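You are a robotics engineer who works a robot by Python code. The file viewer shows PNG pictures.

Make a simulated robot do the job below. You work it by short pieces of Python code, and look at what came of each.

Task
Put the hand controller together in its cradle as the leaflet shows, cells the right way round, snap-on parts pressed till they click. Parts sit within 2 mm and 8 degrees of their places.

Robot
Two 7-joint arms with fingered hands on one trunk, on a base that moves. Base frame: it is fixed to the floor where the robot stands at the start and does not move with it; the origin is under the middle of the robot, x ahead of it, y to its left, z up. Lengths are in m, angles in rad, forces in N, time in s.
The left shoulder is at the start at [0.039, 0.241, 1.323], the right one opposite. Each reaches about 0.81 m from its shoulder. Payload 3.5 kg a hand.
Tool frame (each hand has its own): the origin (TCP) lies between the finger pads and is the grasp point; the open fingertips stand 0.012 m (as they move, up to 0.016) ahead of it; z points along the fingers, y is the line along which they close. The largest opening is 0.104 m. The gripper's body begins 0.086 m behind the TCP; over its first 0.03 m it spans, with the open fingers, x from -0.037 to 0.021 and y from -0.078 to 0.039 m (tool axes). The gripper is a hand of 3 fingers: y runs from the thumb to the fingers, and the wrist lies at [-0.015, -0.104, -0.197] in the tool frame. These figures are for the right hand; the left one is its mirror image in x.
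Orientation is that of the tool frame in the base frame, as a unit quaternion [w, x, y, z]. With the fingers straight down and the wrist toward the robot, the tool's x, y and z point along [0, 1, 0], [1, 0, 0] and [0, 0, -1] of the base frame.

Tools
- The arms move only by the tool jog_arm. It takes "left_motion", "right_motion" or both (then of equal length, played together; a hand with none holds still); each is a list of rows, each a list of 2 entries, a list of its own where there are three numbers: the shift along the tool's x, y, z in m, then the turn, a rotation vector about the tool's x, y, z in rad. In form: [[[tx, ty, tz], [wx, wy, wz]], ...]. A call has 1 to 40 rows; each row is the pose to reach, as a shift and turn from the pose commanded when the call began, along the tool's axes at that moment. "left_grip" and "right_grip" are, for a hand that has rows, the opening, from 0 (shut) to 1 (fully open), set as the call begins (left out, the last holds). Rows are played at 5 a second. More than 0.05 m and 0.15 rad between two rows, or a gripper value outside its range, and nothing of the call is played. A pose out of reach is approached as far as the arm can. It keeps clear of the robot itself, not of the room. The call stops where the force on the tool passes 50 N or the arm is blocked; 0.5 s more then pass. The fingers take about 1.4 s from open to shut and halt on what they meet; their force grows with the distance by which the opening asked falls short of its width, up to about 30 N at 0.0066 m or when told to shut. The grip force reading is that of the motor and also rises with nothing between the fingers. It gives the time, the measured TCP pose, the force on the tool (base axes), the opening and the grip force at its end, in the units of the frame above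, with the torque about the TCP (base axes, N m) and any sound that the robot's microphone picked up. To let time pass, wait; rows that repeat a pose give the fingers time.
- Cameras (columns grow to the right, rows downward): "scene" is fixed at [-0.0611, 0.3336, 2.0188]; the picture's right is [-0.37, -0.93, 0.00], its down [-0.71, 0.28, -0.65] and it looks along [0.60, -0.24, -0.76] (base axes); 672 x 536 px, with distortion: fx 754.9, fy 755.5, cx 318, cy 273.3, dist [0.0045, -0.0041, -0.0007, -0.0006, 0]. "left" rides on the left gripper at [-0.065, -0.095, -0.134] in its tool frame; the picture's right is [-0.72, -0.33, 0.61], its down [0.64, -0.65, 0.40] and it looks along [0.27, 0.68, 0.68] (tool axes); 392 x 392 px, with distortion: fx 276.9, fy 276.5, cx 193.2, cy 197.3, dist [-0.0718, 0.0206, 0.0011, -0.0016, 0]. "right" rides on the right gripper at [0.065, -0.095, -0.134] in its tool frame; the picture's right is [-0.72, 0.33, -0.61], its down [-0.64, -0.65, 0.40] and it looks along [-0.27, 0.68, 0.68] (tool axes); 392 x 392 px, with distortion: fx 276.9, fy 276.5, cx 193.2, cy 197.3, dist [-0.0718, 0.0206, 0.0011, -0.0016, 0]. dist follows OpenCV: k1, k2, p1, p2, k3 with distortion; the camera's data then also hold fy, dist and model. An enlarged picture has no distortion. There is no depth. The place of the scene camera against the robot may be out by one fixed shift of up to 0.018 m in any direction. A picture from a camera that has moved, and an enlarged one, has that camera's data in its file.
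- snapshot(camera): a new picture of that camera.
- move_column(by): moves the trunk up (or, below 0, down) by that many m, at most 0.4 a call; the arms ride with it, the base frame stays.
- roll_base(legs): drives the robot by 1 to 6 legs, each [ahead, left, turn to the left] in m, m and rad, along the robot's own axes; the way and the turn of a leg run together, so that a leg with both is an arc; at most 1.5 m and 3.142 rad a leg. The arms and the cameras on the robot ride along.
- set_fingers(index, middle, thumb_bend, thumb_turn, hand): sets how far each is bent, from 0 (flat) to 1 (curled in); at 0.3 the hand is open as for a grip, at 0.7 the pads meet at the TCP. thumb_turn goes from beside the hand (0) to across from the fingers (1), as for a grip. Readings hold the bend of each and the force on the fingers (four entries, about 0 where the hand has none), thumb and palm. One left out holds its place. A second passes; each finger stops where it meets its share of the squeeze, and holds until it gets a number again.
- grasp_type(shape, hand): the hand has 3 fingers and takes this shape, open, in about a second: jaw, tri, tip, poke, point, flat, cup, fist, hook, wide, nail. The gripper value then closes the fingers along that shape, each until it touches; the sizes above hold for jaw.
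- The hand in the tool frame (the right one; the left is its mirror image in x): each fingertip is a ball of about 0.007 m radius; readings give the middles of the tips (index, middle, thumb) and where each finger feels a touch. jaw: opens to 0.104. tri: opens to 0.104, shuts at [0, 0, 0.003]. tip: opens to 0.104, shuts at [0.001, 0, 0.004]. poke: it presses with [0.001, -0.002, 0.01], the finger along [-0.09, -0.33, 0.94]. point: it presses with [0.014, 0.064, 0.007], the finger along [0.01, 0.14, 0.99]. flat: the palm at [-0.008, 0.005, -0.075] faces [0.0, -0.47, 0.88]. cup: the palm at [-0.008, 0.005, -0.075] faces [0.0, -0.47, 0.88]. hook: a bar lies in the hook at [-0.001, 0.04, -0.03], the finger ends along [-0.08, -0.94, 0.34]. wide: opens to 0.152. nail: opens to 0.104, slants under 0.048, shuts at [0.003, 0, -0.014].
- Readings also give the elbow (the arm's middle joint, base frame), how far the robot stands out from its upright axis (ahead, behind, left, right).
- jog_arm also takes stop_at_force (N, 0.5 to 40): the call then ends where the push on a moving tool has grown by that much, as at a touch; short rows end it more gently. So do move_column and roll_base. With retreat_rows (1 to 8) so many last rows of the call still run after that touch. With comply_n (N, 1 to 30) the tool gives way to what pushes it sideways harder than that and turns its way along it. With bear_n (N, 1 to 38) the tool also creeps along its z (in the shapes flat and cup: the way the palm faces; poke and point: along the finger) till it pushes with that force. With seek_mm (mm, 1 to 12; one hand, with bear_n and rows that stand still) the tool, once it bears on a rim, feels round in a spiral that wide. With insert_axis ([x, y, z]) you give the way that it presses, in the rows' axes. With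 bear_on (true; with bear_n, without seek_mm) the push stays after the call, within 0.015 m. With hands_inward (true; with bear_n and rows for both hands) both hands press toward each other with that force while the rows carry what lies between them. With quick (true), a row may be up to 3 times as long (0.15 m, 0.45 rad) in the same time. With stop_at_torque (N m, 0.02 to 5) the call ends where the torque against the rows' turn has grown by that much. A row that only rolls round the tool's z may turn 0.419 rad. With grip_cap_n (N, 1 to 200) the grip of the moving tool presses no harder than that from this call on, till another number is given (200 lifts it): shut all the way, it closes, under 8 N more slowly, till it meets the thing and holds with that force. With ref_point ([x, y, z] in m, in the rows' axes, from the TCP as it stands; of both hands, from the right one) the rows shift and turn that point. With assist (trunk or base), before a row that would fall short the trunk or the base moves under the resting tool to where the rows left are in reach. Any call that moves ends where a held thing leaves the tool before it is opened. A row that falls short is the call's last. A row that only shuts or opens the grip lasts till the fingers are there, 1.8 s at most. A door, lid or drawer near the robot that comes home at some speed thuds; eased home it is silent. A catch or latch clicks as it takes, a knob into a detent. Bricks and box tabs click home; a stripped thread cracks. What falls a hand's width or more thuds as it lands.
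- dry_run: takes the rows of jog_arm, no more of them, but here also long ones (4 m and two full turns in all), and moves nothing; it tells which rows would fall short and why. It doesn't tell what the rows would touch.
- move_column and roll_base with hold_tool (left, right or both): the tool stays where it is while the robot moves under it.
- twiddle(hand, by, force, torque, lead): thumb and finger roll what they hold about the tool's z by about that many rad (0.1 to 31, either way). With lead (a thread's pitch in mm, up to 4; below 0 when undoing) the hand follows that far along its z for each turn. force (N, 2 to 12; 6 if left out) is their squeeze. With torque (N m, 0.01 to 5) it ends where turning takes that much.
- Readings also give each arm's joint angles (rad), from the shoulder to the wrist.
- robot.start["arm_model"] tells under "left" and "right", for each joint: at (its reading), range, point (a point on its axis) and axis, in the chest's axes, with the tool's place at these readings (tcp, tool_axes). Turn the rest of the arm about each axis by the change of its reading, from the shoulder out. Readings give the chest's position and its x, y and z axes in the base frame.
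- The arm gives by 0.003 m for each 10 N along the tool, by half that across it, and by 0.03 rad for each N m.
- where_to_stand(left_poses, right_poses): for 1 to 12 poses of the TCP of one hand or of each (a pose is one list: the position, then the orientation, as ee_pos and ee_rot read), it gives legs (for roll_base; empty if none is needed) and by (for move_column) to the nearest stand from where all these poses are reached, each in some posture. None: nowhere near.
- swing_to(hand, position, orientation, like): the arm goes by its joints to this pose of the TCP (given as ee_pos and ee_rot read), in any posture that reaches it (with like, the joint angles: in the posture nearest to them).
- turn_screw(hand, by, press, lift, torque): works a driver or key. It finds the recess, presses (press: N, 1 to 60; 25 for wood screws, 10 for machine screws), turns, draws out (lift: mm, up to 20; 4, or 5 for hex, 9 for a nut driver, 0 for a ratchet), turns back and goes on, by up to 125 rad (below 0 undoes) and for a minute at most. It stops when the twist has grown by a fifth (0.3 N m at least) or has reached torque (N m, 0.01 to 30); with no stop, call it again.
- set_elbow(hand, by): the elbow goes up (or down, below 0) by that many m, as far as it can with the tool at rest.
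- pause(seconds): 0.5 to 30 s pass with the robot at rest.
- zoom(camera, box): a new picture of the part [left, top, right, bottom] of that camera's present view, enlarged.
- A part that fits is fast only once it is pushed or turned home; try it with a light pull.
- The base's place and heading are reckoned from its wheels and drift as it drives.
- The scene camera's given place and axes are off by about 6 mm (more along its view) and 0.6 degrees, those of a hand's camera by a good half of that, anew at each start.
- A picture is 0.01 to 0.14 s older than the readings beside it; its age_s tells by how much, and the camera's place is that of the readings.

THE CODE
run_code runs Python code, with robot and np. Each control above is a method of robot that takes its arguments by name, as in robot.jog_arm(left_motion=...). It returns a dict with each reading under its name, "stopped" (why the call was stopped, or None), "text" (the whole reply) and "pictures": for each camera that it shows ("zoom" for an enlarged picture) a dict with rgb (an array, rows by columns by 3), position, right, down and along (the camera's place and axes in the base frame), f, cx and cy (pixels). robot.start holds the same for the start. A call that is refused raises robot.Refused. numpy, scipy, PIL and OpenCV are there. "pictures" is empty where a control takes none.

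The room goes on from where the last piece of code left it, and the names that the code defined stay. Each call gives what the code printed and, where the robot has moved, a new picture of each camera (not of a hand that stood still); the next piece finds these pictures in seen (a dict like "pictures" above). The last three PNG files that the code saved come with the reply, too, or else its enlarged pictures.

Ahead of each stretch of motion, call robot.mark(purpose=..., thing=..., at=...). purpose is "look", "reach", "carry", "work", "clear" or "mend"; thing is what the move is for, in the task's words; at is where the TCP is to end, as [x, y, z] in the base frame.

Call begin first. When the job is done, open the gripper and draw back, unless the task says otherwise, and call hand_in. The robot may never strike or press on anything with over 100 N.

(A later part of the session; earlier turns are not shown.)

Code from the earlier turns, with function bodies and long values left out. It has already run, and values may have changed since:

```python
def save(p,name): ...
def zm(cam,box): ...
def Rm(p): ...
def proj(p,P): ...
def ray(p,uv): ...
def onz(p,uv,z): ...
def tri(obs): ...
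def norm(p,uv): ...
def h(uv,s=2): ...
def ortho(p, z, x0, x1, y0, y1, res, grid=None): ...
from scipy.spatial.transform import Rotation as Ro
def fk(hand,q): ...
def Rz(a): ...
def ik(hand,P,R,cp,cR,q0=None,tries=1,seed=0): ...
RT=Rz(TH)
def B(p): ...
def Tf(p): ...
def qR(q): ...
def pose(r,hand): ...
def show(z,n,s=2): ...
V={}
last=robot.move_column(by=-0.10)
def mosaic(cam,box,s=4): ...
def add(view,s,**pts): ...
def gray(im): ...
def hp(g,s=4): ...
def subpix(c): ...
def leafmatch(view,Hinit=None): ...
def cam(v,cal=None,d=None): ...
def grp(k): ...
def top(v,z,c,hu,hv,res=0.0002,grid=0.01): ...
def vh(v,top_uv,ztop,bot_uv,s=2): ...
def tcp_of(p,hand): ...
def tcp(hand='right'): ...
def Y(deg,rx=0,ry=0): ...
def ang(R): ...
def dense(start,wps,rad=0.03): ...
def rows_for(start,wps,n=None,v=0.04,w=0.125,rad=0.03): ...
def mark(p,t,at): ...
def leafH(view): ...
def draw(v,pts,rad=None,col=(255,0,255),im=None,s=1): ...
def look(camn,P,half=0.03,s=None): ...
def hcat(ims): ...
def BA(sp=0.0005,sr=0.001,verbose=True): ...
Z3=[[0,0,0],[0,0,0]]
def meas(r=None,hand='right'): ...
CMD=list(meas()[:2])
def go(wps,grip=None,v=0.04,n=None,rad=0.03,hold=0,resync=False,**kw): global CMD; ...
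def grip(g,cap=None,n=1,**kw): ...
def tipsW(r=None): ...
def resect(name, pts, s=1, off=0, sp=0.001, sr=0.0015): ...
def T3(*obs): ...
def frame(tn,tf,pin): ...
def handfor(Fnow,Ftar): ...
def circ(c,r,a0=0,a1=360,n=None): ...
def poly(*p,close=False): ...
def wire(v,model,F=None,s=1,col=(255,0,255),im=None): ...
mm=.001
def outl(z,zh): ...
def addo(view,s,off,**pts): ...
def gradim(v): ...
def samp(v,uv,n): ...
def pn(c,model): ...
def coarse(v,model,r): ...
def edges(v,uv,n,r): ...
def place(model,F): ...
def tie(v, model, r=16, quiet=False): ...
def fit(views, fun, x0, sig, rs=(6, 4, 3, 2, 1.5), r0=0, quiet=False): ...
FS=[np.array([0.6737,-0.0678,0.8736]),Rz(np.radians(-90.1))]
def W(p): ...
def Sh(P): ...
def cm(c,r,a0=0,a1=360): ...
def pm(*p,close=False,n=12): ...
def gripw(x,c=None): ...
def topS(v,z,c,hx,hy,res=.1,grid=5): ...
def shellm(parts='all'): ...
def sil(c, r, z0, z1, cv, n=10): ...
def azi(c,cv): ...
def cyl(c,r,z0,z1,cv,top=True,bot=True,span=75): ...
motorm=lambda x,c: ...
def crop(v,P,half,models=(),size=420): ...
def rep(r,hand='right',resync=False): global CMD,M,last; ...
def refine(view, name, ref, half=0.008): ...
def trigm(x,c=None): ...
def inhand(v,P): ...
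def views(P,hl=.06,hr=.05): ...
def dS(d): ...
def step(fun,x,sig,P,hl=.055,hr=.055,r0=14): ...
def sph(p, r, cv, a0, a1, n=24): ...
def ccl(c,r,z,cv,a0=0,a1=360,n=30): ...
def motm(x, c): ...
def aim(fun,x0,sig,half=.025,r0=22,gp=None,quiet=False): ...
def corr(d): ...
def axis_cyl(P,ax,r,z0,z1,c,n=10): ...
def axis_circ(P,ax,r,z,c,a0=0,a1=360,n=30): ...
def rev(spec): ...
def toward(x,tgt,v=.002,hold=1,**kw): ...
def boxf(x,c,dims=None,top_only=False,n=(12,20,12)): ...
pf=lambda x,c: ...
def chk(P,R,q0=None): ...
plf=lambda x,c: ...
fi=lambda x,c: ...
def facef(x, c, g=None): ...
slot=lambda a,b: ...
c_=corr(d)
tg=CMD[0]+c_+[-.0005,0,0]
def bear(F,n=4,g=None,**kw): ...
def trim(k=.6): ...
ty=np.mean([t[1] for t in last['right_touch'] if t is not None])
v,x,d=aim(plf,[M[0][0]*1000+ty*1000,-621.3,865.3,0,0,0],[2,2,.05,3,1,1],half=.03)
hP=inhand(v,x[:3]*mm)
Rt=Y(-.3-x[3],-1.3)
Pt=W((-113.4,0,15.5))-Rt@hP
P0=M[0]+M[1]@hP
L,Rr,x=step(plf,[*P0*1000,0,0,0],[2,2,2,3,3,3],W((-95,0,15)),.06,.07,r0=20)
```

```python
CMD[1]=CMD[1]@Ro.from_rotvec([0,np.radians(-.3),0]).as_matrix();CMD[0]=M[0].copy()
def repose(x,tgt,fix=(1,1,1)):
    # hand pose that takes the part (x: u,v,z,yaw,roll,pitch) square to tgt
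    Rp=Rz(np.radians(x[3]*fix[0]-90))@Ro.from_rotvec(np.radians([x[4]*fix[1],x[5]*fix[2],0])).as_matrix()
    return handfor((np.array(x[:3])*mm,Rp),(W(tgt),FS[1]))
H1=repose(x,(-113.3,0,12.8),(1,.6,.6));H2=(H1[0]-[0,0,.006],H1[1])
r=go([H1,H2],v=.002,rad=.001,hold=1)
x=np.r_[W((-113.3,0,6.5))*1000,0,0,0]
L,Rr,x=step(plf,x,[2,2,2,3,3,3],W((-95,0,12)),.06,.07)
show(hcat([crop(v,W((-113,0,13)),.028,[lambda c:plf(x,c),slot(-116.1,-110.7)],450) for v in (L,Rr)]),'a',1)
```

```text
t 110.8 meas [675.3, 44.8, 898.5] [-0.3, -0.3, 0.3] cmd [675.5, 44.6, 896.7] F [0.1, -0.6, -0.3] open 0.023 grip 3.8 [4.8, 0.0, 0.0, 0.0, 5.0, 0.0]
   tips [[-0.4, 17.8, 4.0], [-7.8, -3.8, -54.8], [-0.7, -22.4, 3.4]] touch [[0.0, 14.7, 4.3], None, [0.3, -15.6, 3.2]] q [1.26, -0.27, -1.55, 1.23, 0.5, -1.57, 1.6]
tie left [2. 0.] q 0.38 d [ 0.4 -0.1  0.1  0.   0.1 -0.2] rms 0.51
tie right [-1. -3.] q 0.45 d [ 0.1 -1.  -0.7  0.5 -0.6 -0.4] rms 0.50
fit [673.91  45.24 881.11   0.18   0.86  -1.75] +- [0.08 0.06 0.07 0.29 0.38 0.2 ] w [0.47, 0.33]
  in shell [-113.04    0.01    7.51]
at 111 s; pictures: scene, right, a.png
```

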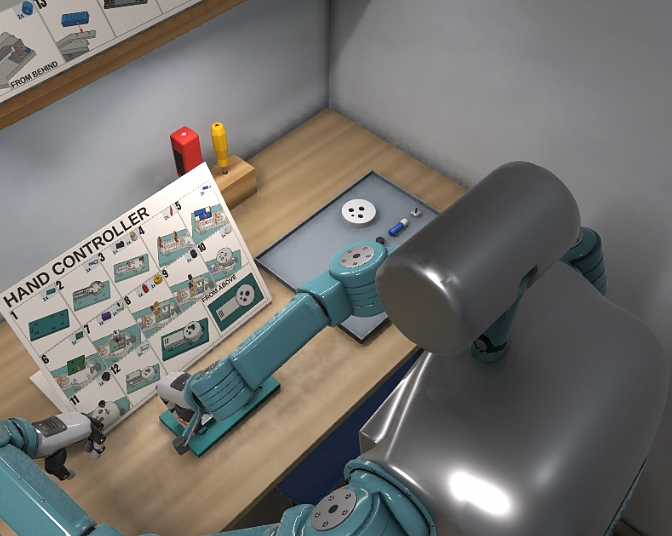

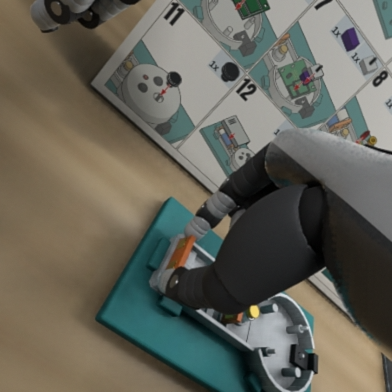

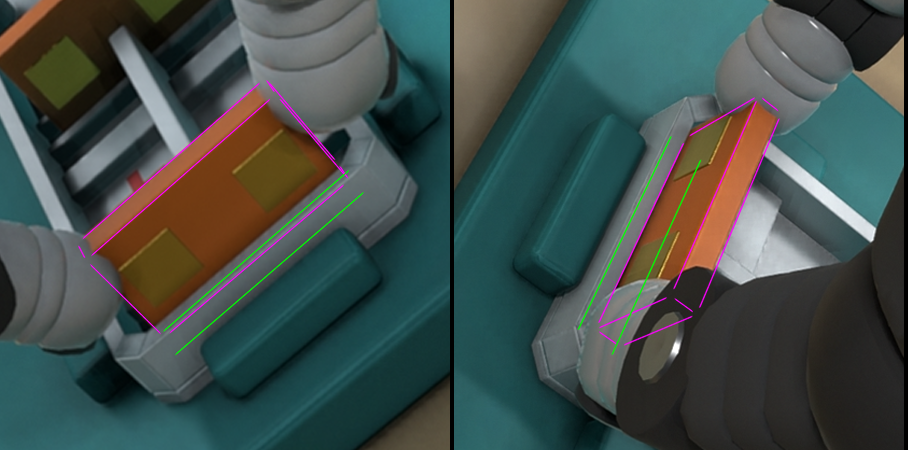

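```python
r=go([(CMD[0]+dS((-.4,0,-2.5)),CMD[1])],v=.0012,bear_n=None) if False else go([(CMD[0]+dS((-.4,0,-2.5)),CMD[1])],v=.0012)
r=bear(3,6)
mark('clear','contact plate',CMD[0]+[0,0,.03])
r=go([(CMD[0]+[0,0,.001],CMD[1])],grip=0.355,n=2,hold=1)
r=go([(CMD[0]+[0,-.003,.035],CMD[1])],v=.012)
L,Rr,x=step(plf,[*W((-113.3,0,3.2))*1000,0,0,0],[2,2,2,3,3,8],W((-90,0,12)),.06,.07)
show(hcat([crop(v,W((-100,0,12)),.04,[lambda c:plf(x,c)],500) for v in (L,Rr)]),'a',1)
```

```text
t 112.0 meas [676.0, 45.1, 896.9] [-0.3, -0.4, 0.4] cmd [675.5, 45.0, 894.2] F [-0.6, -0.7, 0.4] open 0.023 grip 3.7 [5.0, 0.0, 0.1, 0.0, 5.1, 0.0]
   tips [[-0.4, 17.8, 4.0], [-7.8, -3.8, -54.8], [-0.7, -22.4, 3.4]] touch [[-0.2, 14.0, 4.8], None, [0.3, -16.3, 3.2]] q [1.26, -0.27, -1.55, 1.22, 0.49, -1.56, 1.6]
t 113.4 meas [675.7, 45.1, 895.4] [-0.3, -0.3, 0.4] cmd [675.5, 45.0, 894.2] F [-0.5, -0.3, 2.2] open 0.023 grip 4.4 [4.9, 0.1, 0.0, 0.0, 5.4, 0.1]
   tips [[0.1, 19.1, 3.7], [-7.8, -3.8, -54.8], [-0.7, -22.4, 3.4]] touch [[0.2, 13.9, 5.0], None, [0.2, -16.4, 3.5]] q [1.26, -0.27, -1.55, 1.22, 0.49, -1.56, 1.6]
t 115.0 meas [676.9, 44.3, 895.2] [-0.3, -0.3, 0.4] cmd [675.7, 45.1, 895.5] F [0.1, -0.0, 0.4] open 0.035 grip 0.1 [0.1, 0.0, 0.1, 0.1, 0.0, 0.1]
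   tips [[0.1, 25.6, 4.3], [-8.1, -4.2, -47.1], [0.1, -27.2, 2.6]] touch [] q [1.26, -0.27, -1.55, 1.23, 0.49, -1.56, 1.6]
t 116.3 meas [676.5, 41.3, 931.2] [-0.3, -0.3, 0.4] cmd [675.7, 42.1, 930.5] F [-0.9, -0.6, -0.3] open 0.0345 grip 0.0 [0.1, 0.0, 0.1, 0.1, 0.0, 0.0]
   tips [[0.4, 24.1, 4.5], [-8.1, -4.2, -47.1], [0.1, -27.2, 2.6]] touch [] q [1.31, -0.25, -1.49, 1.3, 0.52, -1.64, 1.58]
tie left [ 1. -1.] q 0.68 d [0.2 0.4 0.7 1.  0.7 0.8] rms 0.39
tie right [-1.  2.] q 0.47 d [ 0.2 -0.2 -0.   0.1 -0.  -0.1] rms 0.43
fit [674.1   44.4  877.14   0.45   0.21  -2.22] +- [0.08 0.08 0.07 0.2  0.31 0.3 ] w [0.44, 0.4]
  in shell [-112.2     0.2     3.54]
at 116 s; pictures: scene, right, a.png
```

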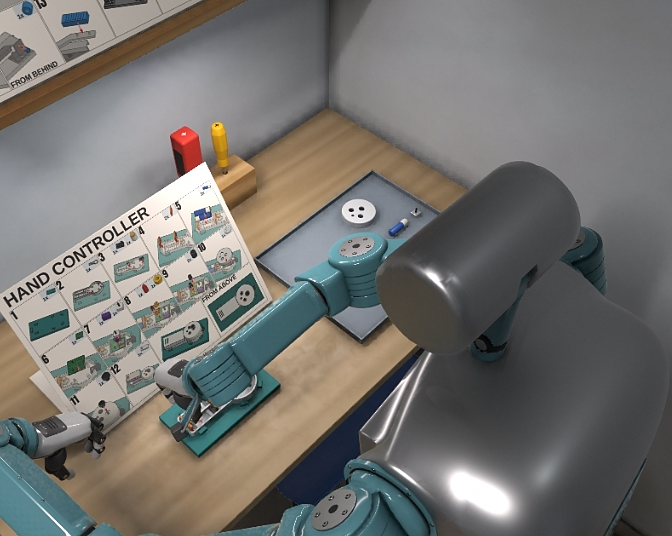

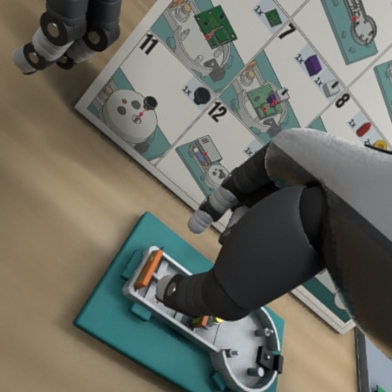

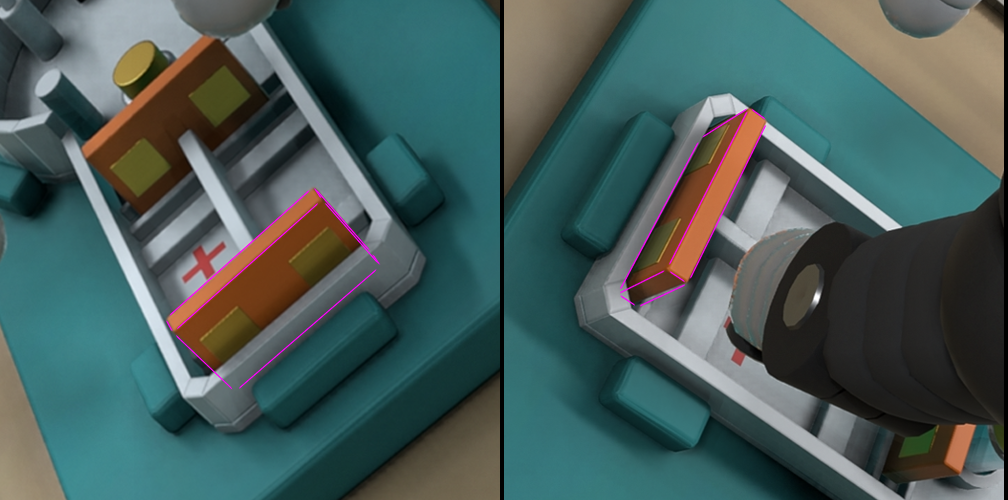

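```python
XP2=x.copy()
def cellf(x,c,g=None):
    # x: middle u,v,z, yaw, pitch ; white end toward +cx ; g: radius, half length, place of the colour border
    r,hl,b=g if g is not None else CG
    R=Rz(np.radians(x[3]-90))@Ro.from_rotvec([0,np.radians(x[4]),0]).as_matrix();P=np.array(x[:3])*mm;ax=R[:,0]
    s=np.sign((np.array(c['position'])-P)@ax) if 'sg' not in c else c['sg'];c['sg']=s
    return axis_cyl(P,ax,r,-hl+1,hl-1,c,n=36)+[axis_circ(P,ax,r,b,c,-80,80,24),axis_circ(P,ax,r-.2,s*(hl-.2),c,-180,180,40),axis_circ(P,ax,r-.2,-s*(hl-.2),c,-80,80,24)]
for k,a,b in [('B',(611,706),(786,556)),('C',(1037,422),(1224,259))]: print(onz(cam(V[k]),h(a),.8725)*1000,onz(cam(V[k]),h(b),.8725)*1000)
cf=lambda x,c:cellf(x,c,x[5:])
xc1=fit([V['B'],V['R0'],V['L0'],V['R2']],cf,[713.5,-551.5,872.6,0,0,7.25,24,11],[3,3,1,2,.1,.5,1.5,2],r0=14)
xc2=fit([V['C'],V['R0'],V['L0'],V['R12']],cf,[655,-472,872.6,0,0,7.25,24,11],[3,3,1,2,.1,.5,1.5,2],r0=14)
show(hcat([crop(V[k],xx[:3]*mm,.036,[lambda c:cf(xx,c)],380) for k,xx in [('B',xc1),('R0',xc1),('C',xc2),('R12',xc2)]]),'a',1)
cR=RT.T@np.array(last['chest axes']).T;cp=Tf(last['chest position'])
for nm,P in [('near',(.655,-.472,.88)),('far',(.7135,-.551,.88))]:
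  for sgn in [1,-1]:
    q=np.array([1.2,1.3,-1.55,2.2,.5,-1.0,1.3]);o=[]
    for y in range(0,181,10):
        e,q,pts=ik('right',np.array(P),Y(sgn*y),cp,cR,q0=q)[0];o.append(round(e*1000))
    print(nm,sgn,o,q.round(2),pts[3].round(2),pts[5].round(2))
```

```text
[ 711.1315 -531.0167  872.5   ] [ 711.8365 -579.1927  872.5   ]
[ 654.5798 -449.7127  872.5   ] [ 654.8461 -498.4236  872.5   ]
fit [ 712.33 -556.46  870.59   -0.57    0.      7.1    24.39   10.3 ] +- [0.26 0.4  0.49 0.23 0.1  0.05 0.12 0.21] w [0.69, 0.17, 0.26, 0.27]
fit [ 653.74 -472.78  873.99   -0.3    -0.01    7.04   24.42   10.47] +- [0.19 0.28 0.35 0.19 0.1  0.04 0.09 0.12] w [0.72, 0.43, 0.36, 0.29]
near 1 [0, 0, 0, 0, 0, 0, 0, 0, 0, 0, 0, 0, 0, 0, 0, 0, 0, 0, 0] [ 1.4   0.89 -1.62  1.36  1.8  -1.82 -2.57] [ 0.52 -0.58  1.16] [ 0.76 -0.46  1.08]
near -1 [0, 0, 0, 0, 0, 0, 0, 0, 0, 0, 0, 0, 9, 25, 40, 54, 47, 56, 67] [ 1.64  0.51 -2.55  0.71  2.52 -1.77  2.98] [ 0.58 -0.49  1.19] [ 0.82 -0.5   1.05]
far 1 [0, 0, 0, 0, 0, 0, 0, 0, 0, 0, 0, 0, 0, 0, 0, 0, 0, 0, 3] [ 1.36  0.75 -1.47  0.81  1.57 -1.95 -2.98] [ 0.54 -0.54  1.15] [ 0.81 -0.53  1.08]
far -1 [0, 0, 0, 0, 0, 0, 0, 0, 0, 0, 0, 0, 0, 0, 0, 0, 9, 15, 15] [ 1.39  0.49 -1.53  0.26  1.51 -1.99  2.98] [ 0.58 -0.47  1.14] [ 0.84 -0.54  1.07]
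at 116 s; pictures: a.png
```

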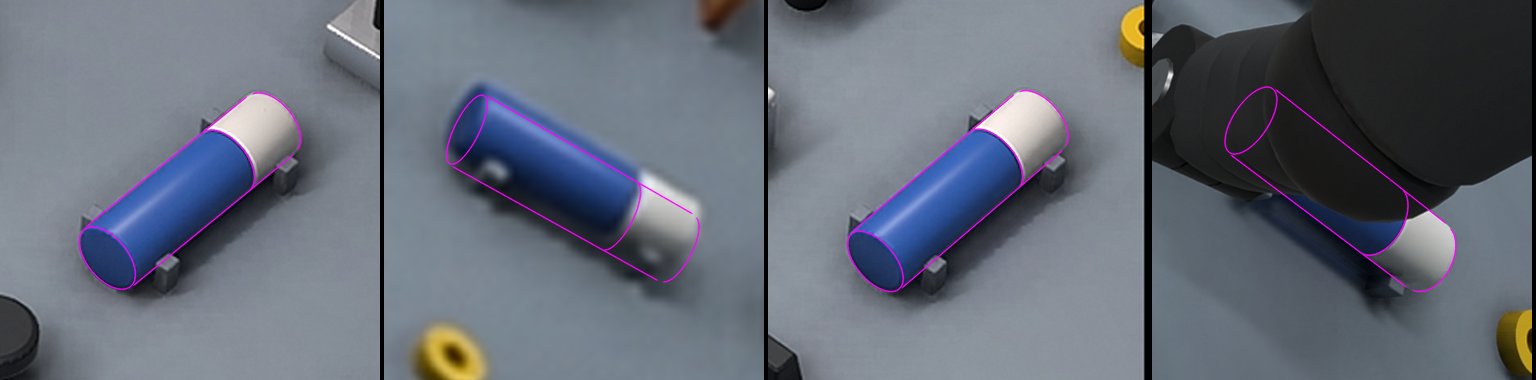

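```python
CG=(7.07,24.4,10.4)
trim()
mark('reach','cell',(0.712,-0.555,0.877))
r=rep(robot.grasp_type(shape='jaw',hand='right'))
r=go([((0.68,-0.10,0.945),Y(-.3,1.7)),((0.712,-0.555,0.94),Y(-.3,1.7)),((0.712,-0.555,0.90),Y(-.3,1.7))],grip=.25,rad=.04)
v,x,d=aim(cellf,[712.5,-557.5,872.4,-.4,0],[3,3,.05,2,.01],half=.04,r0=26);print(d*1000)
show(crop(v,x[:3]*mm+[0,0,.005],.04,[lambda c:cellf(x,c)],500),'a',1)
```

```text
t 117.2 meas [676.4, 41.7, 931.2] [-0.3, -0.4, 0.4] cmd [676.2, 41.6, 930.9] F [-0.9, 0.2, -0.6] open 0.0949 grip 0.0 [0.0, 0.1, 0.0, 0.1, 0.0, 0.1]
   tips [[5.3, 54.6, 4.0], [-11.3, 55.4, 3.5], [-0.3, -58.2, 1.7]] touch [] q [1.31, -0.26, -1.49, 1.29, 0.52, -1.64, 1.57]
t 122.0 meas [711.1, -555.5, 895.7] [-0.1, 1.6, 0.1] cmd [712.0, -555.0, 900.0] F [-0.1, -0.0, 0.3] open 0.0276 grip 0.2 [0.0, 0.0, 0.1, 0.1, 0.0, 0.1]
   tips [[6.1, 19.4, 4.2], [-11.1, 21.2, 4.7], [0.1, -21.4, 3.0]] touch [] q [1.13, 1.49, -1.42, 1.89, 0.94, -0.7, 0.79]
fit [ 713.01 -556.36  872.41    0.18    0.  ] +- [0.05 0.05 0.05 0.15 0.01] w [0.29]
[  1.9498  -0.9098 -23.3137]
at 122 s; pictures: scene, right, a.png
```

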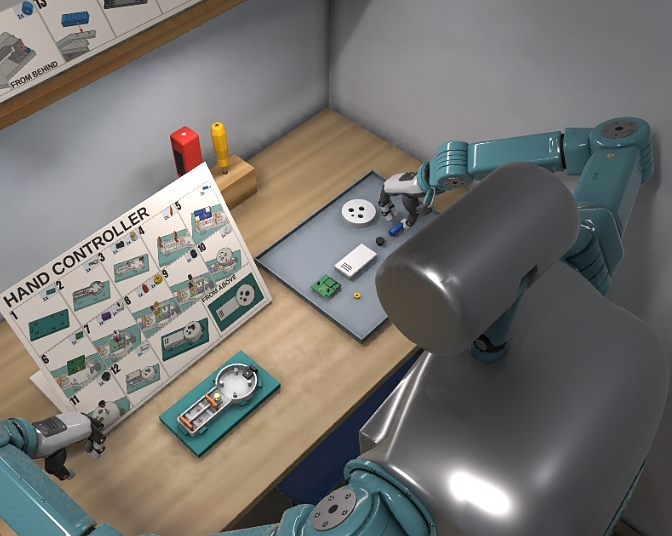

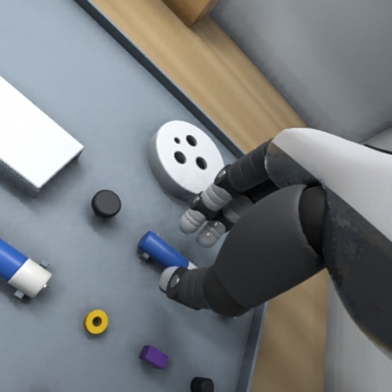

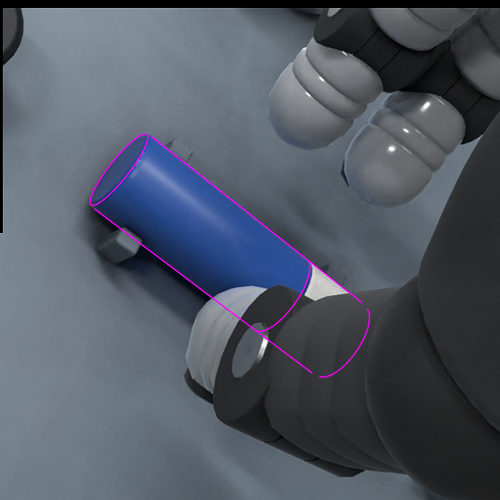

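```python
CMD[0]=M[0].copy()
tg=CMD[0]+[d[0]+.0003,d[1]+.0012,0];tg[2]=.8778
r=go([(tg+[0,0,.009],CMD[1]),(tg,CMD[1])],v=.008,rad=.004,grip=.21)
r=bear(2,3)
r=bear(2,4,g=0,grip_cap_n=5)
v,x,d=aim(cellf,x,[3,3,.05,2,.01],half=.04,r0=20);hC=inhand(v,x[:3]*mm);print(hC*1000)
mark('carry','cell',W((-85.4,9.6,20)))
r=go([(CMD[0]+[0,0,.02],CMD[1])],v=.01)
v2=look('right',M[0],.04,6)
show(hcat([crop(v,x[:3]*mm+[0,0,.005],.035,[lambda c:cellf(x,c)],450),crop(v2,x[:3]*mm+[0,0,.025],.035,[],450)]),'a',1)
```

```text
t 123.4 meas [714.5, -554.2, 878.1] [-0.1, 1.7, 0.1] cmd [713.3, -555.2, 877.8] F [-1.4, -0.7, -0.4] open 0.0228 grip 0.1 [0.1, 0.1, 0.0, 0.0, 0.0, 0.1]
   tips [[5.5, 18.4, 3.8], [-10.8, 17.8, 3.4], [0.2, -17.7, 3.2]] touch [] q [1.1, 1.46, -1.43, 1.85, 0.9, -0.67, 0.82]
t 124.1 meas [714.8, -554.1, 877.5] [-0.1, 1.6, 0.1] cmd [713.3, -555.2, 877.8] F [0.2, -0.2, 0.5] open 0.0226 grip 0.1 [1.9, 0.0, 0.1, 0.1, 0.0, 0.0]
   tips [[5.5, 18.4, 3.8], [-10.8, 17.8, 3.4], [0.2, -17.7, 3.2]] touch [[10.0, 19.1, 11.9], None, None] q [1.1, 1.46, -1.43, 1.85, 0.89, -0.67, 0.83]
t 125.7 meas [714.8, -554.1, 877.6] [-0.2, 1.6, 0.0] cmd [714.8, -554.1, 876.9] F [0.9, -0.4, 1.6] open 0.0112 grip 4.7 [4.2, 1.2, 0.0, 0.0, 4.2, 0.0]
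   tips [[6.3, 8.7, 4.3], [-11.3, 9.4, 4.0], [0.0, -14.4, 3.8]] touch [[8.1, 6.3, 5.4], [-10.1, 4.2, 4.7], [0.3, -10.7, 3.5]] q [1.1, 1.45, -1.43, 1.85, 0.9, -0.67, 0.83]
fit [ 713.43 -556.36  872.41    0.23   -0.  ] +- [0.06 0.05 0.05 0.2  0.01] w [0.21]
[-2.2976 -1.2393  5.2141]
t 127.1 meas [713.6, -554.4, 897.3] [-0.1, 1.7, 0.0] cmd [714.8, -554.1, 897.0] F [0.6, -0.4, -0.4] open 0.0083 grip 3.6 [2.4, 0.8, 0.1, 0.1, 3.0, 0.0]
   tips [[5.8, 8.6, 4.9], [-11.3, 9.4, 4.0], [-0.5, -16.2, 2.3]] touch [[5.9, 3.8, 4.6], [-11.0, 3.7, 4.5], [-0.2, -10.2, 4.5]] q [1.12, 1.48, -1.4, 1.88, 0.94, -0.72, 0.79]
at 127 s; pictures: scene, right, a.png
```

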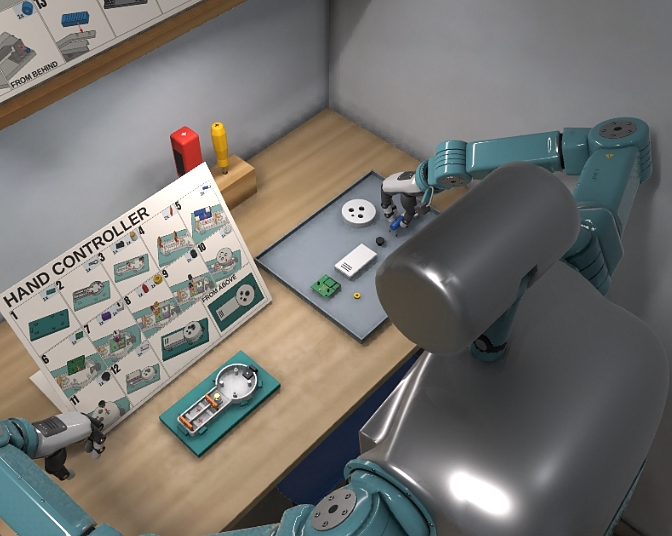

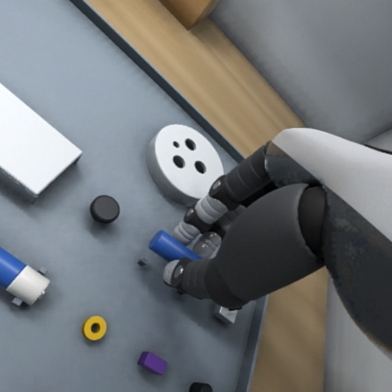

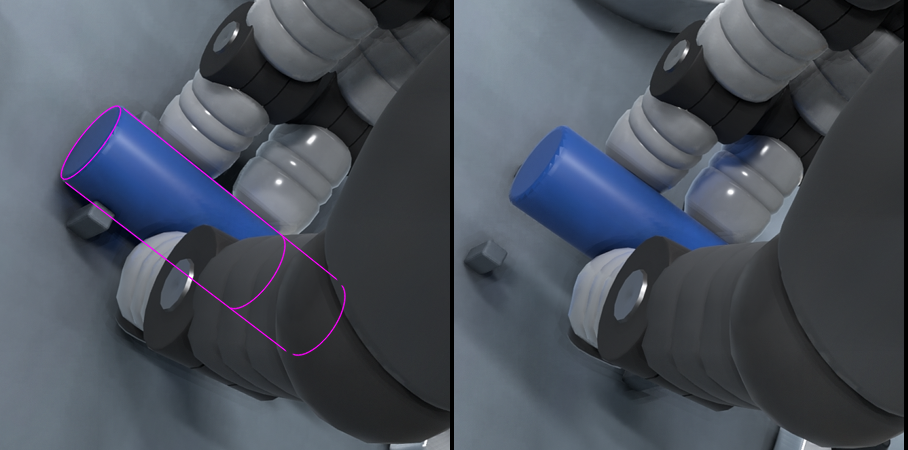

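```python
hC=np.array([-.0018,-.003,.0048]);trim()
Rt=Y(-.3,1.7);Pt=W((-85.6,9.6,33))-Rt@hC
r=go([((0.71,-0.53,0.925),Rt),((0.69,-0.15,0.935),Rt),(Pt+[0,0,.02],Rt),(Pt,Rt)],rad=.03)
P0=M[0]+M[1]@hC
def fixed():
    f=lambda x:(np.array(x[:3])*mm,Rz(np.radians(x[3]-90)))
    return place(pm((1.9,14.9,0),(-1.9,14.9,0),(-1.9,-14.9,0),(1.9,-14.9,0),close=True,n=20),(W((-57.0,.5,20.2)),FS[1]))+place(pm((1.9,14.9,0),(-1.9,14.9,0),(-1.9,-14.9,0),(1.9,-14.9,0),close=True,n=20),(W((-112.85,.2,20.3)),FS[1]))
L,Rr,x=step(cellf,[*P0*1000,0,0],[2,2,2,3,3],W((-85,5,20)),.06,.07,r0=20)
show(hcat([crop(v,W((-85,8,22)),.042,[lambda c:cellf(x,c),fixed(),shellm()],550) for v in (L,Rr)]),'a',1)
```

```text
t 131.0 meas [686.1, 18.9, 912.4] [-0.2, 1.5, 0.2] cmd [686.6, 19.6, 911.3] F [-0.4, -0.4, -0.5] open 0.0069 grip 3.5 [2.6, 1.7, 0.0, 0.0, 4.3, 0.0]
   tips [[5.8, 8.9, 4.4], [-11.2, 9.6, 3.9], [-0.5, -16.2, 2.3]] touch [[5.8, 3.6, 5.0], [-11.1, 3.8, 5.4], [-0.5, -10.6, 5.2]] q [1.32, -0.18, -1.54, 1.33, 0.58, -1.59, 1.59]
tie left [ 1. -1.] q 0.70 d [0.2 0.4 0.5 0.3 1.  0.6] rms 0.43
tie right [-5.  0.] q 0.51 d [-0.   0.2  1.3 -0.2  0.7 -0.6] rms 0.47
fit [682.03  17.58 907.31   0.94  -0.01] +- [0.05 0.07 0.07 0.14 0.15] w [0.45, 0.25]
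  in shell [-85.39   8.19  33.71]
at 131 s; pictures: scene, right, a.png
```

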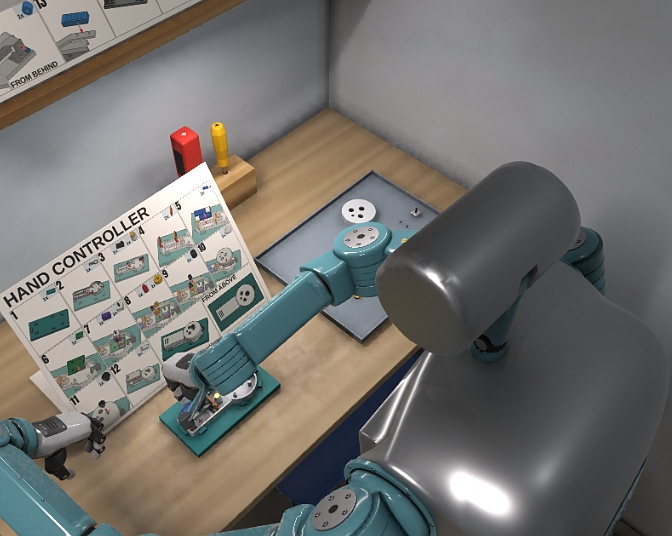

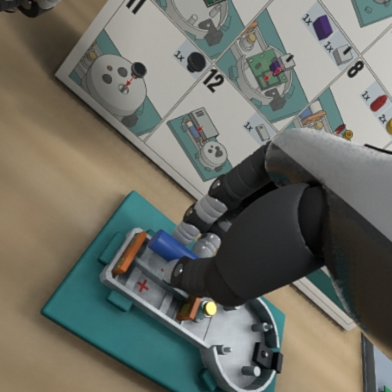

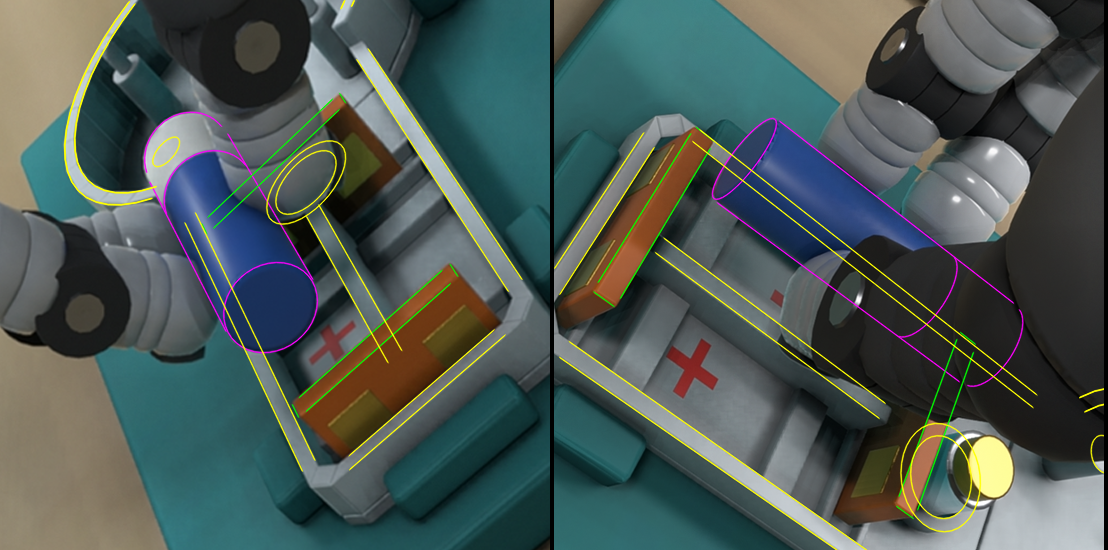

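```python
def cellpose(x,tgt,extra=0):
    Rp=Rz(np.radians(x[3]-90))@Ro.from_rotvec([0,np.radians(x[4]),0]).as_matrix()
    return handfor((np.array(x[:3])*mm,Rp),(W(tgt),FS[1]@Ro.from_rotvec([np.radians(extra),0,0]).as_matrix()))
trim()
H1=cellpose(x,(-85.7,9.6,29));H2=(H1[0]-[0,0,.008],H1[1])
r=go([H1,H2],v=.004,rad=.002,hold=1)
L,Rr,x=step(cellf,np.r_[W((-85.7,9.6,21))*1000,0,0],[2,2,2,3,3],W((-85,5,15)),.06,.07)
show(hcat([crop(v,W((-85,8,18)),.04,[lambda c:cellf(x,c),fixed()],480) for v in (L,Rr)]),'a',1)
```

```text
t 132.5 meas [688.4, 20.3, 899.8] [-1.0, 1.5, 0.2] cmd [687.7, 19.4, 899.3] F [-0.6, 0.4, -0.6] open 0.007 grip 3.2 [2.7, 1.4, 0.0, 0.0, 3.9, 0.0]
   tips [[6.2, 9.7, 4.7], [-11.2, 9.6, 3.9], [-0.5, -16.2, 2.3]] touch [[5.1, 3.8, 4.4], [-11.4, 4.4, 4.3], [0.4, -10.3, 5.3]] q [1.3, -0.19, -1.55, 1.29, 0.56, -1.56, 1.6]
tie left [ 1. -1.] q 0.64 d [0.1 0.3 0.4 0.5 0.9 1. ] rms 0.44
tie right [-5.  0.] q 0.53 d [ 0.  -0.2  0.6 -0.7  0.  -0.4] rms 0.51
fit [684.37  18.03 894.42  -0.69  -1.38] +- [0.05 0.09 0.09 0.15 0.19] w [0.42, 0.21]
  in shell [-85.85  10.52  20.82]
at 133 s; pictures: scene, right, a.png
```

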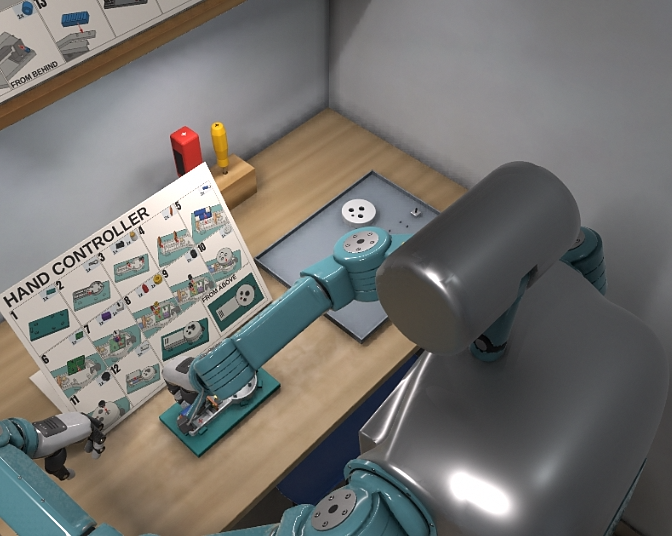

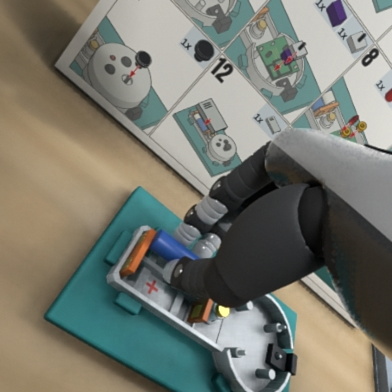

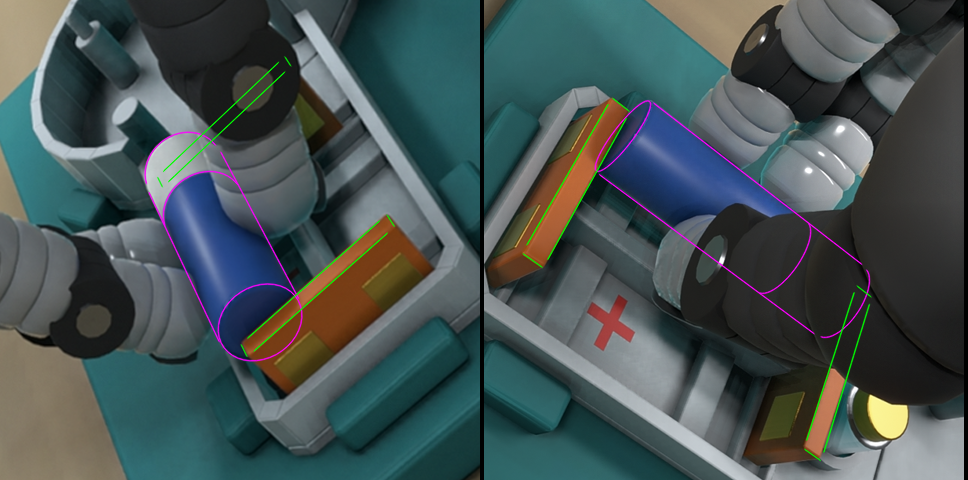

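```python
r=go([(CMD[0]+dS((0,-1.0,-2.8)),Rz(np.radians(.3))@CMD[1])],v=.0015)
r=bear(2,5)
L,Rr,x=step(cellf,np.r_[W((-85.8,9.6,17))*1000,0,0],[2,2,2,3,3],W((-85,5,15)),.06,.07)
show(hcat([crop(v,W((-85,8,16)),.04,[lambda c:cellf(x,c)],400) for v in (L,Rr)]),'a',1)
```

```text
t 133.4 meas [687.4, 20.7, 898.2] [-1.0, 1.5, 0.3] cmd [686.7, 19.4, 896.5] F [-0.6, -0.1, 0.7] open 0.007 grip 3.3 [2.7, 1.4, 0.0, 0.0, 4.0, 0.1]
   tips [[6.2, 9.7, 4.7], [-11.2, 9.6, 3.9], [-0.5, -16.2, 2.3]] touch [[5.6, 4.0, 5.0], [-10.8, 4.0, 4.9], [0.2, -9.8, 4.6]] q [1.3, -0.19, -1.55, 1.29, 0.56, -1.56, 1.6]
t 135.0 meas [688.6, 20.2, 894.5] [-1.0, 1.5, 0.2] cmd [686.7, 19.4, 896.5] F [0.4, 0.0, 0.6] open 0.0075 grip 5.0 [2.6, 4.1, 0.0, 0.0, 4.5, 0.0]
   tips [[6.2, 9.7, 4.7], [-11.2, 9.6, 3.9], [-0.5, -16.2, 2.3]] touch [[5.9, 3.9, 5.1], [-9.0, 5.2, 8.9], [-0.7, -10.6, 4.7]] q [1.29, -0.19, -1.56, 1.28, 0.56, -1.55, 1.6]
tie left [ 2. -1.] q 0.61 d [0.2 0.2 0.5 1.  0.5 0.6] rms 0.41
tie right [ 5. -5.] q 0.50 d [-0.7  0.3 -0.4 -0.7  0.7  0.2] rms 0.50
fit [683.46  19.61 889.83  -0.01  -1.16] +- [0.06 0.11 0.1  0.17 0.23] w [0.32, 0.21]
  in shell [-87.43   9.61  16.23]
at 135 s; pictures: scene, right, a.png
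```

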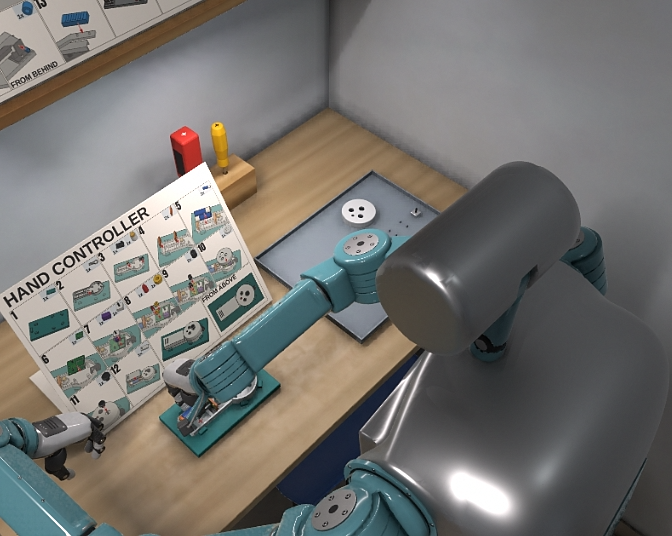

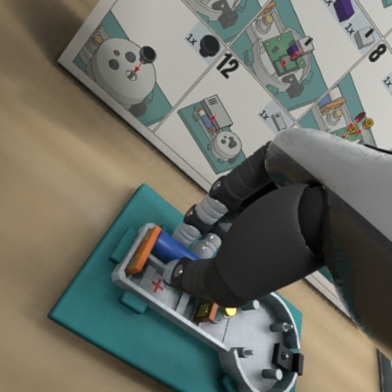

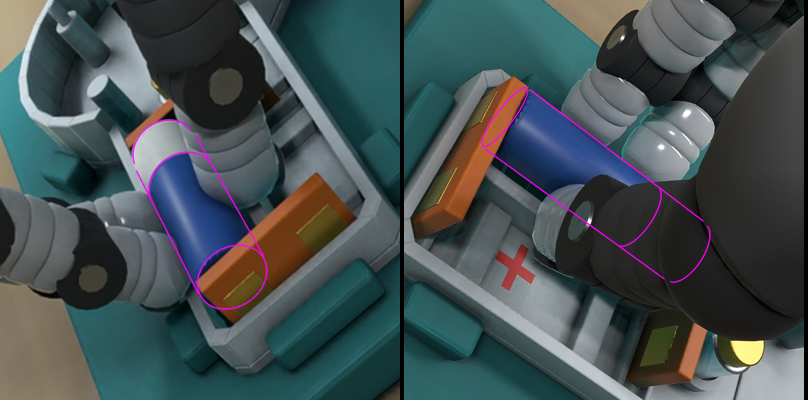

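```python
mark('clear','cell',CMD[0]+[0,0,.035])
r=go([(CMD[0]+[0,0,.001],CMD[1])],grip=0.18,n=2,hold=1)
r=go([(CMD[0]+[0,0,.02],CMD[1]),(CMD[0]+[0,-.045,.045],CMD[1])],v=.02,rad=.01)
L,Rr,x=step(cellf,np.r_[W((-85.8,9.6,12.4))*1000,0,0],[2,2,2,3,3],W((-85,5,15)),.06,.07)
show(hcat([crop(v,W((-85,5,14)),.04,[lambda c:cellf(x,c)],520) for v in (L,Rr)]),'a',1)
```

```text
t 136.9 meas [688.0, 21.1, 894.3] [-1.0, 1.5, 0.3] cmd [688.6, 20.2, 894.9] F [-0.2, -0.4, 0.0] open 0.0181 grip 0.1 [0.0, 0.0, 0.0, 0.0, 0.8, 0.0]
   tips [[5.5, 17.4, 4.2], [-10.8, 15.7, 3.8], [-0.2, -18.4, 3.0]] touch [None, None, [-0.4, -13.9, 8.9]] q [1.29, -0.19, -1.56, 1.28, 0.56, -1.55, 1.6]
t 138.5 meas [687.8, -25.1, 939.2] [-1.0, 1.4, 0.4] cmd [688.6, -24.8, 939.9] F [-0.3, -0.5, -0.8] open 0.0173 grip 0.0 [0.0, 0.1, 0.0, 0.0, 0.0, 0.0]
   tips [[5.5, 17.4, 4.2], [-10.8, 15.7, 3.8], [-0.2, -17.5, 3.4]] touch [] q [1.38, -0.02, -1.53, 1.55, 0.65, -1.66, 1.63]
tie left [1. 0.] q 0.82 d [0.2 0.4 0.6 0.4 1.3 0.8] rms 0.38
tie right [  7. -10.] q 0.53 d [-1.2  0.1 -0.5 -0.6  1.9  1.2] rms 0.41
fit [683.63  18.85 886.03  -0.11   0.22] +- [0.04 0.04 0.09 0.13 0.24] w [0.46, 0.62]
  in shell [-86.67   9.77  12.43]
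at 139 s; pictures: scene, right, a.png
```

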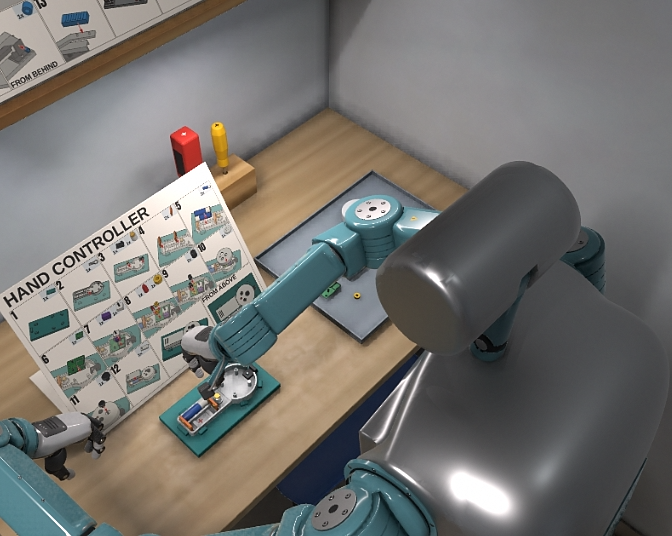

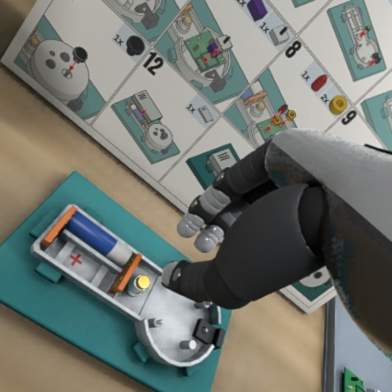

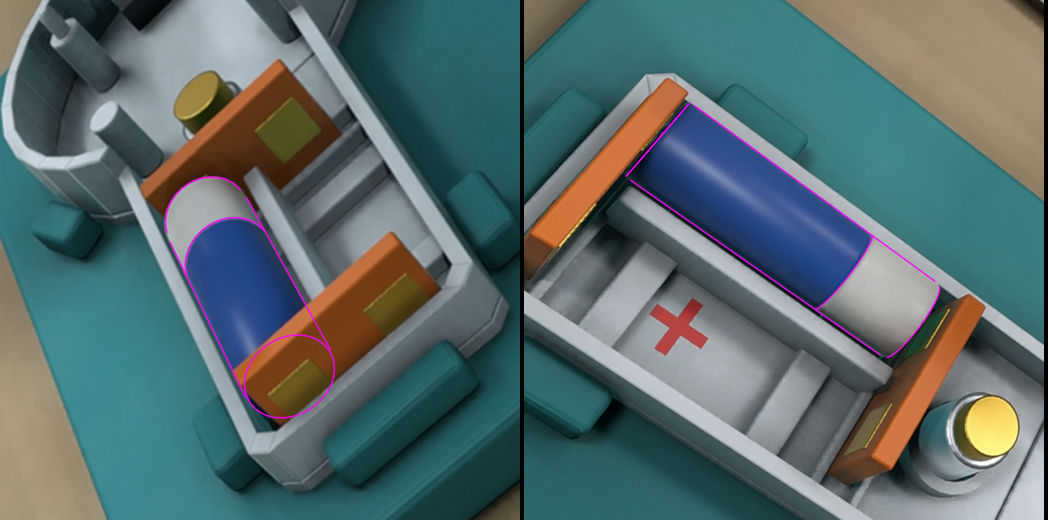

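```python
XC1=x.copy()
tp=lambda x,c:boxf(x,c,dims=(3.8,29.8,16.9),n=(5,30,16),top_only=True)
for c0 in (-113.3,-57.2):
    xx=fit([L,Rr],tp,[*W((c0,.3,3.3))*1000,0,0,0],[2,2,1,3,1,.01],quiet=True);print(Sh(xx[:3]*mm),xx[3:])
trim()
wps=[((0.675,-0.25,0.96),Y(55,1.7)),((0.66,-0.43,0.955),Y(125,1.7)),((0.654,-0.474,0.935),Y(178.5,1.7)),((0.654,-0.474,0.902),Y(178.5,1.7))]
rows=rows_for(CMD,wps,rad=.04);print(len(rows));print(robot.dry_run(right_motion=rows)['text'])
```

```text
[-113.4587    0.1354    3.4716] [ 1.0044  0.2464 -0.    ]
[-57.0895   0.5699   3.3971] [-0.6747  0.1409  0.    ]
28
every row is in reach
right fingertips at the last pose, as now bent (base frame): [[0.779, -0.172, 0.896], [0.773, -0.156, 0.896], [0.808, -0.153, 0.898]]
at 139 s; pictures: scene
```

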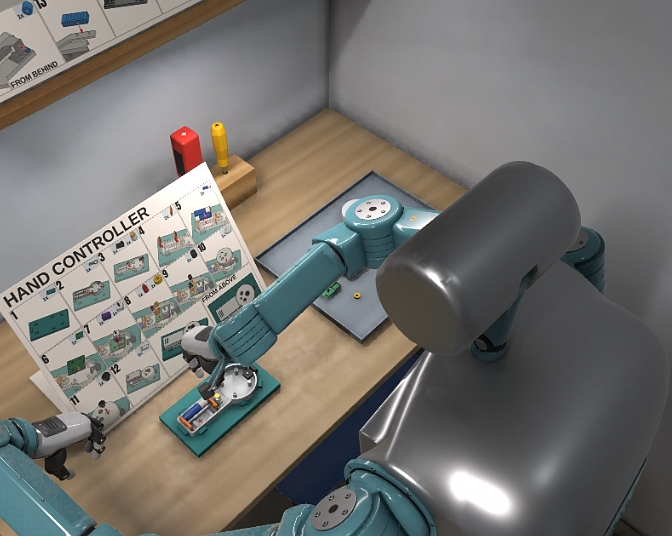

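```python
mark('reach','cell',(0.654,-0.474,0.877))
r=go(wps,grip=.21,rad=.04)
v,x,d=aim(cellf,[654.7,-474,872.3,-.3,0],[3,3,.05,2,.01],half=.04,r0=30);print(d*1000)
show(crop(v,x[:3]*mm+[0,0,.005],.04,[lambda c:cellf(x,c)],500),'a',1)
```

```text
t 144.5 meas [654.1, -474.5, 899.0] [178.7, 1.6, -0.1] cmd [654.0, -474.0, 902.0] F [-0.2, -0.4, 0.9] open 0.0199 grip 0.0 [0.0, 0.1, 0.0, 0.1, 0.0, 0.1]
   tips [[5.5, 18.7, 4.3], [-11.0, 18.1, 3.3], [-0.4, -19.6, 4.1]] touch [] q [1.43, 0.94, -1.59, 1.43, 1.8, -1.83, -2.52]
fit [ 654.2  -477.17  872.31   -0.66   -0.  ] +- [0.05 0.04 0.05 0.17 0.01] w [0.41]
[  0.0803  -2.6974 -26.7344]
at 145 s; pictures: scene, right, a.png
```

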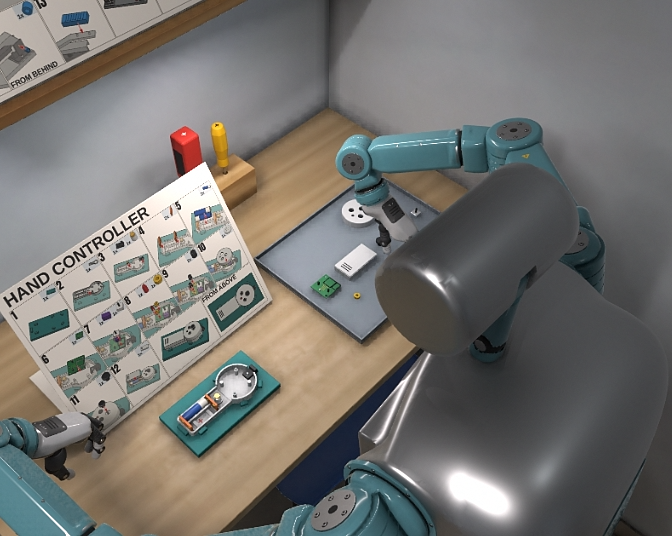

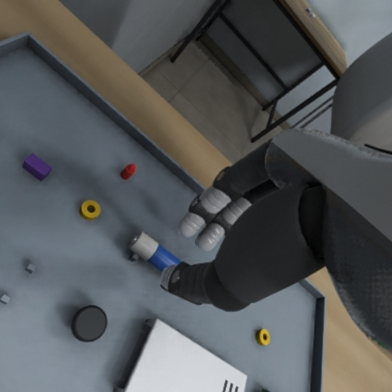

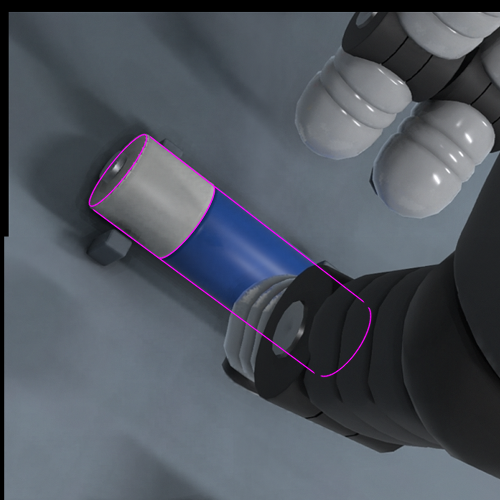

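```python
V['R17']=mosaic('right',[0,130,290,392],4)
CMD[0]=M[0].copy()
tg=CMD[0]+[d[0]-.0008,d[1]-.0015,0];tg[2]=.8775;Rg=Y(179.3,1.7)
mark('reach','cell',tg)
r=go([(tg+[0,0,.009],Rg),(tg,Rg)],v=.008,rad=.004)
r=bear(2,3)
r=bear(2,4,g=0,grip_cap_n=5)
mark('carry','cell',W((-84.8,-9.6,24)))
r=go([(CMD[0]+[0,0,.02],CMD[1])],v=.01)
v,x,d=aim(cellf,[654.2,-477.2,M[0][2]*1000-5,-.3,0],[3,3,.05,2,.01],half=.04,r0=24);hC=inhand(v,x[:3]*mm);print(hC*1000)
show(crop(v,x[:3]*mm+[0,0,.005],.035,[lambda c:cellf(x,c)],450),'a',1)
```

```text
t 146.0 meas [652.9, -478.7, 879.2] [179.1, 1.6, -0.2] cmd [653.4, -478.7, 877.5] F [-0.6, 0.9, 0.5] open 0.0199 grip 0.1 [0.2, 0.1, 0.0, 0.0, 0.0, 0.0]
   tips [[5.5, 18.7, 4.3], [-11.0, 18.1, 3.3], [-0.4, -19.6, 4.1]] touch [] q [1.41, 0.93, -1.63, 1.4, 1.79, -1.78, -2.56]
t 146.7 meas [652.4, -477.7, 878.5] [179.1, 1.6, -0.2] cmd [653.4, -478.7, 877.5] F [0.0, 0.0, 0.6] open 0.0199 grip 0.1 [2.4, 0.1, 0.1, 0.0, 0.0, 0.0]
   tips [[5.7, 17.6, 3.9], [-11.0, 18.1, 3.3], [-0.4, -19.6, 4.1]] touch [[9.8, 17.7, 12.4], None, None] q [1.4, 0.93, -1.63, 1.4, 1.79, -1.78, -2.56]
t 148.1 meas [652.8, -477.7, 878.8] [179.1, 1.7, -0.2] cmd [652.4, -477.7, 877.9] F [-0.4, -0.2, 2.5] open 0.0054 grip 5.3 [4.7, 1.7, 0.0, 0.0, 6.5, 0.0]
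   tips [[6.4, 9.9, 4.9], [-11.8, 10.7, 3.8], [0.3, -13.8, 4.0]] touch [[6.3, 5.6, 7.6], [-11.2, 5.5, 5.1], [-0.5, -9.2, 4.6]] q [1.4, 0.93, -1.63, 1.4, 1.79, -1.78, -2.57]
t 149.4 meas [652.9, -478.7, 896.8] [179.0, 1.7, -0.2] cmd [652.8, -477.7, 898.2] F [-0.5, 0.7, -0.5] open 0.0056 grip 5.3 [4.0, 1.7, 0.0, 0.0, 5.7, 0.0]
   tips [[6.4, 9.9, 4.9], [-11.8, 10.7, 3.8], [0.3, -13.8, 4.0]] touch [[5.8, 4.1, 4.6], [-10.1, 5.0, 4.8], [0.4, -9.7, 5.1]] q [1.43, 0.95, -1.61, 1.43, 1.81, -1.82, -2.54]
fit [ 654.51 -477.81  891.85    0.4    -0.  ] +- [0.06 0.04 0.05 0.17 0.01] w [0.38]
[-0.8627 -1.444   5.0393]
at 149 s; pictures: scene, right, a.png
```

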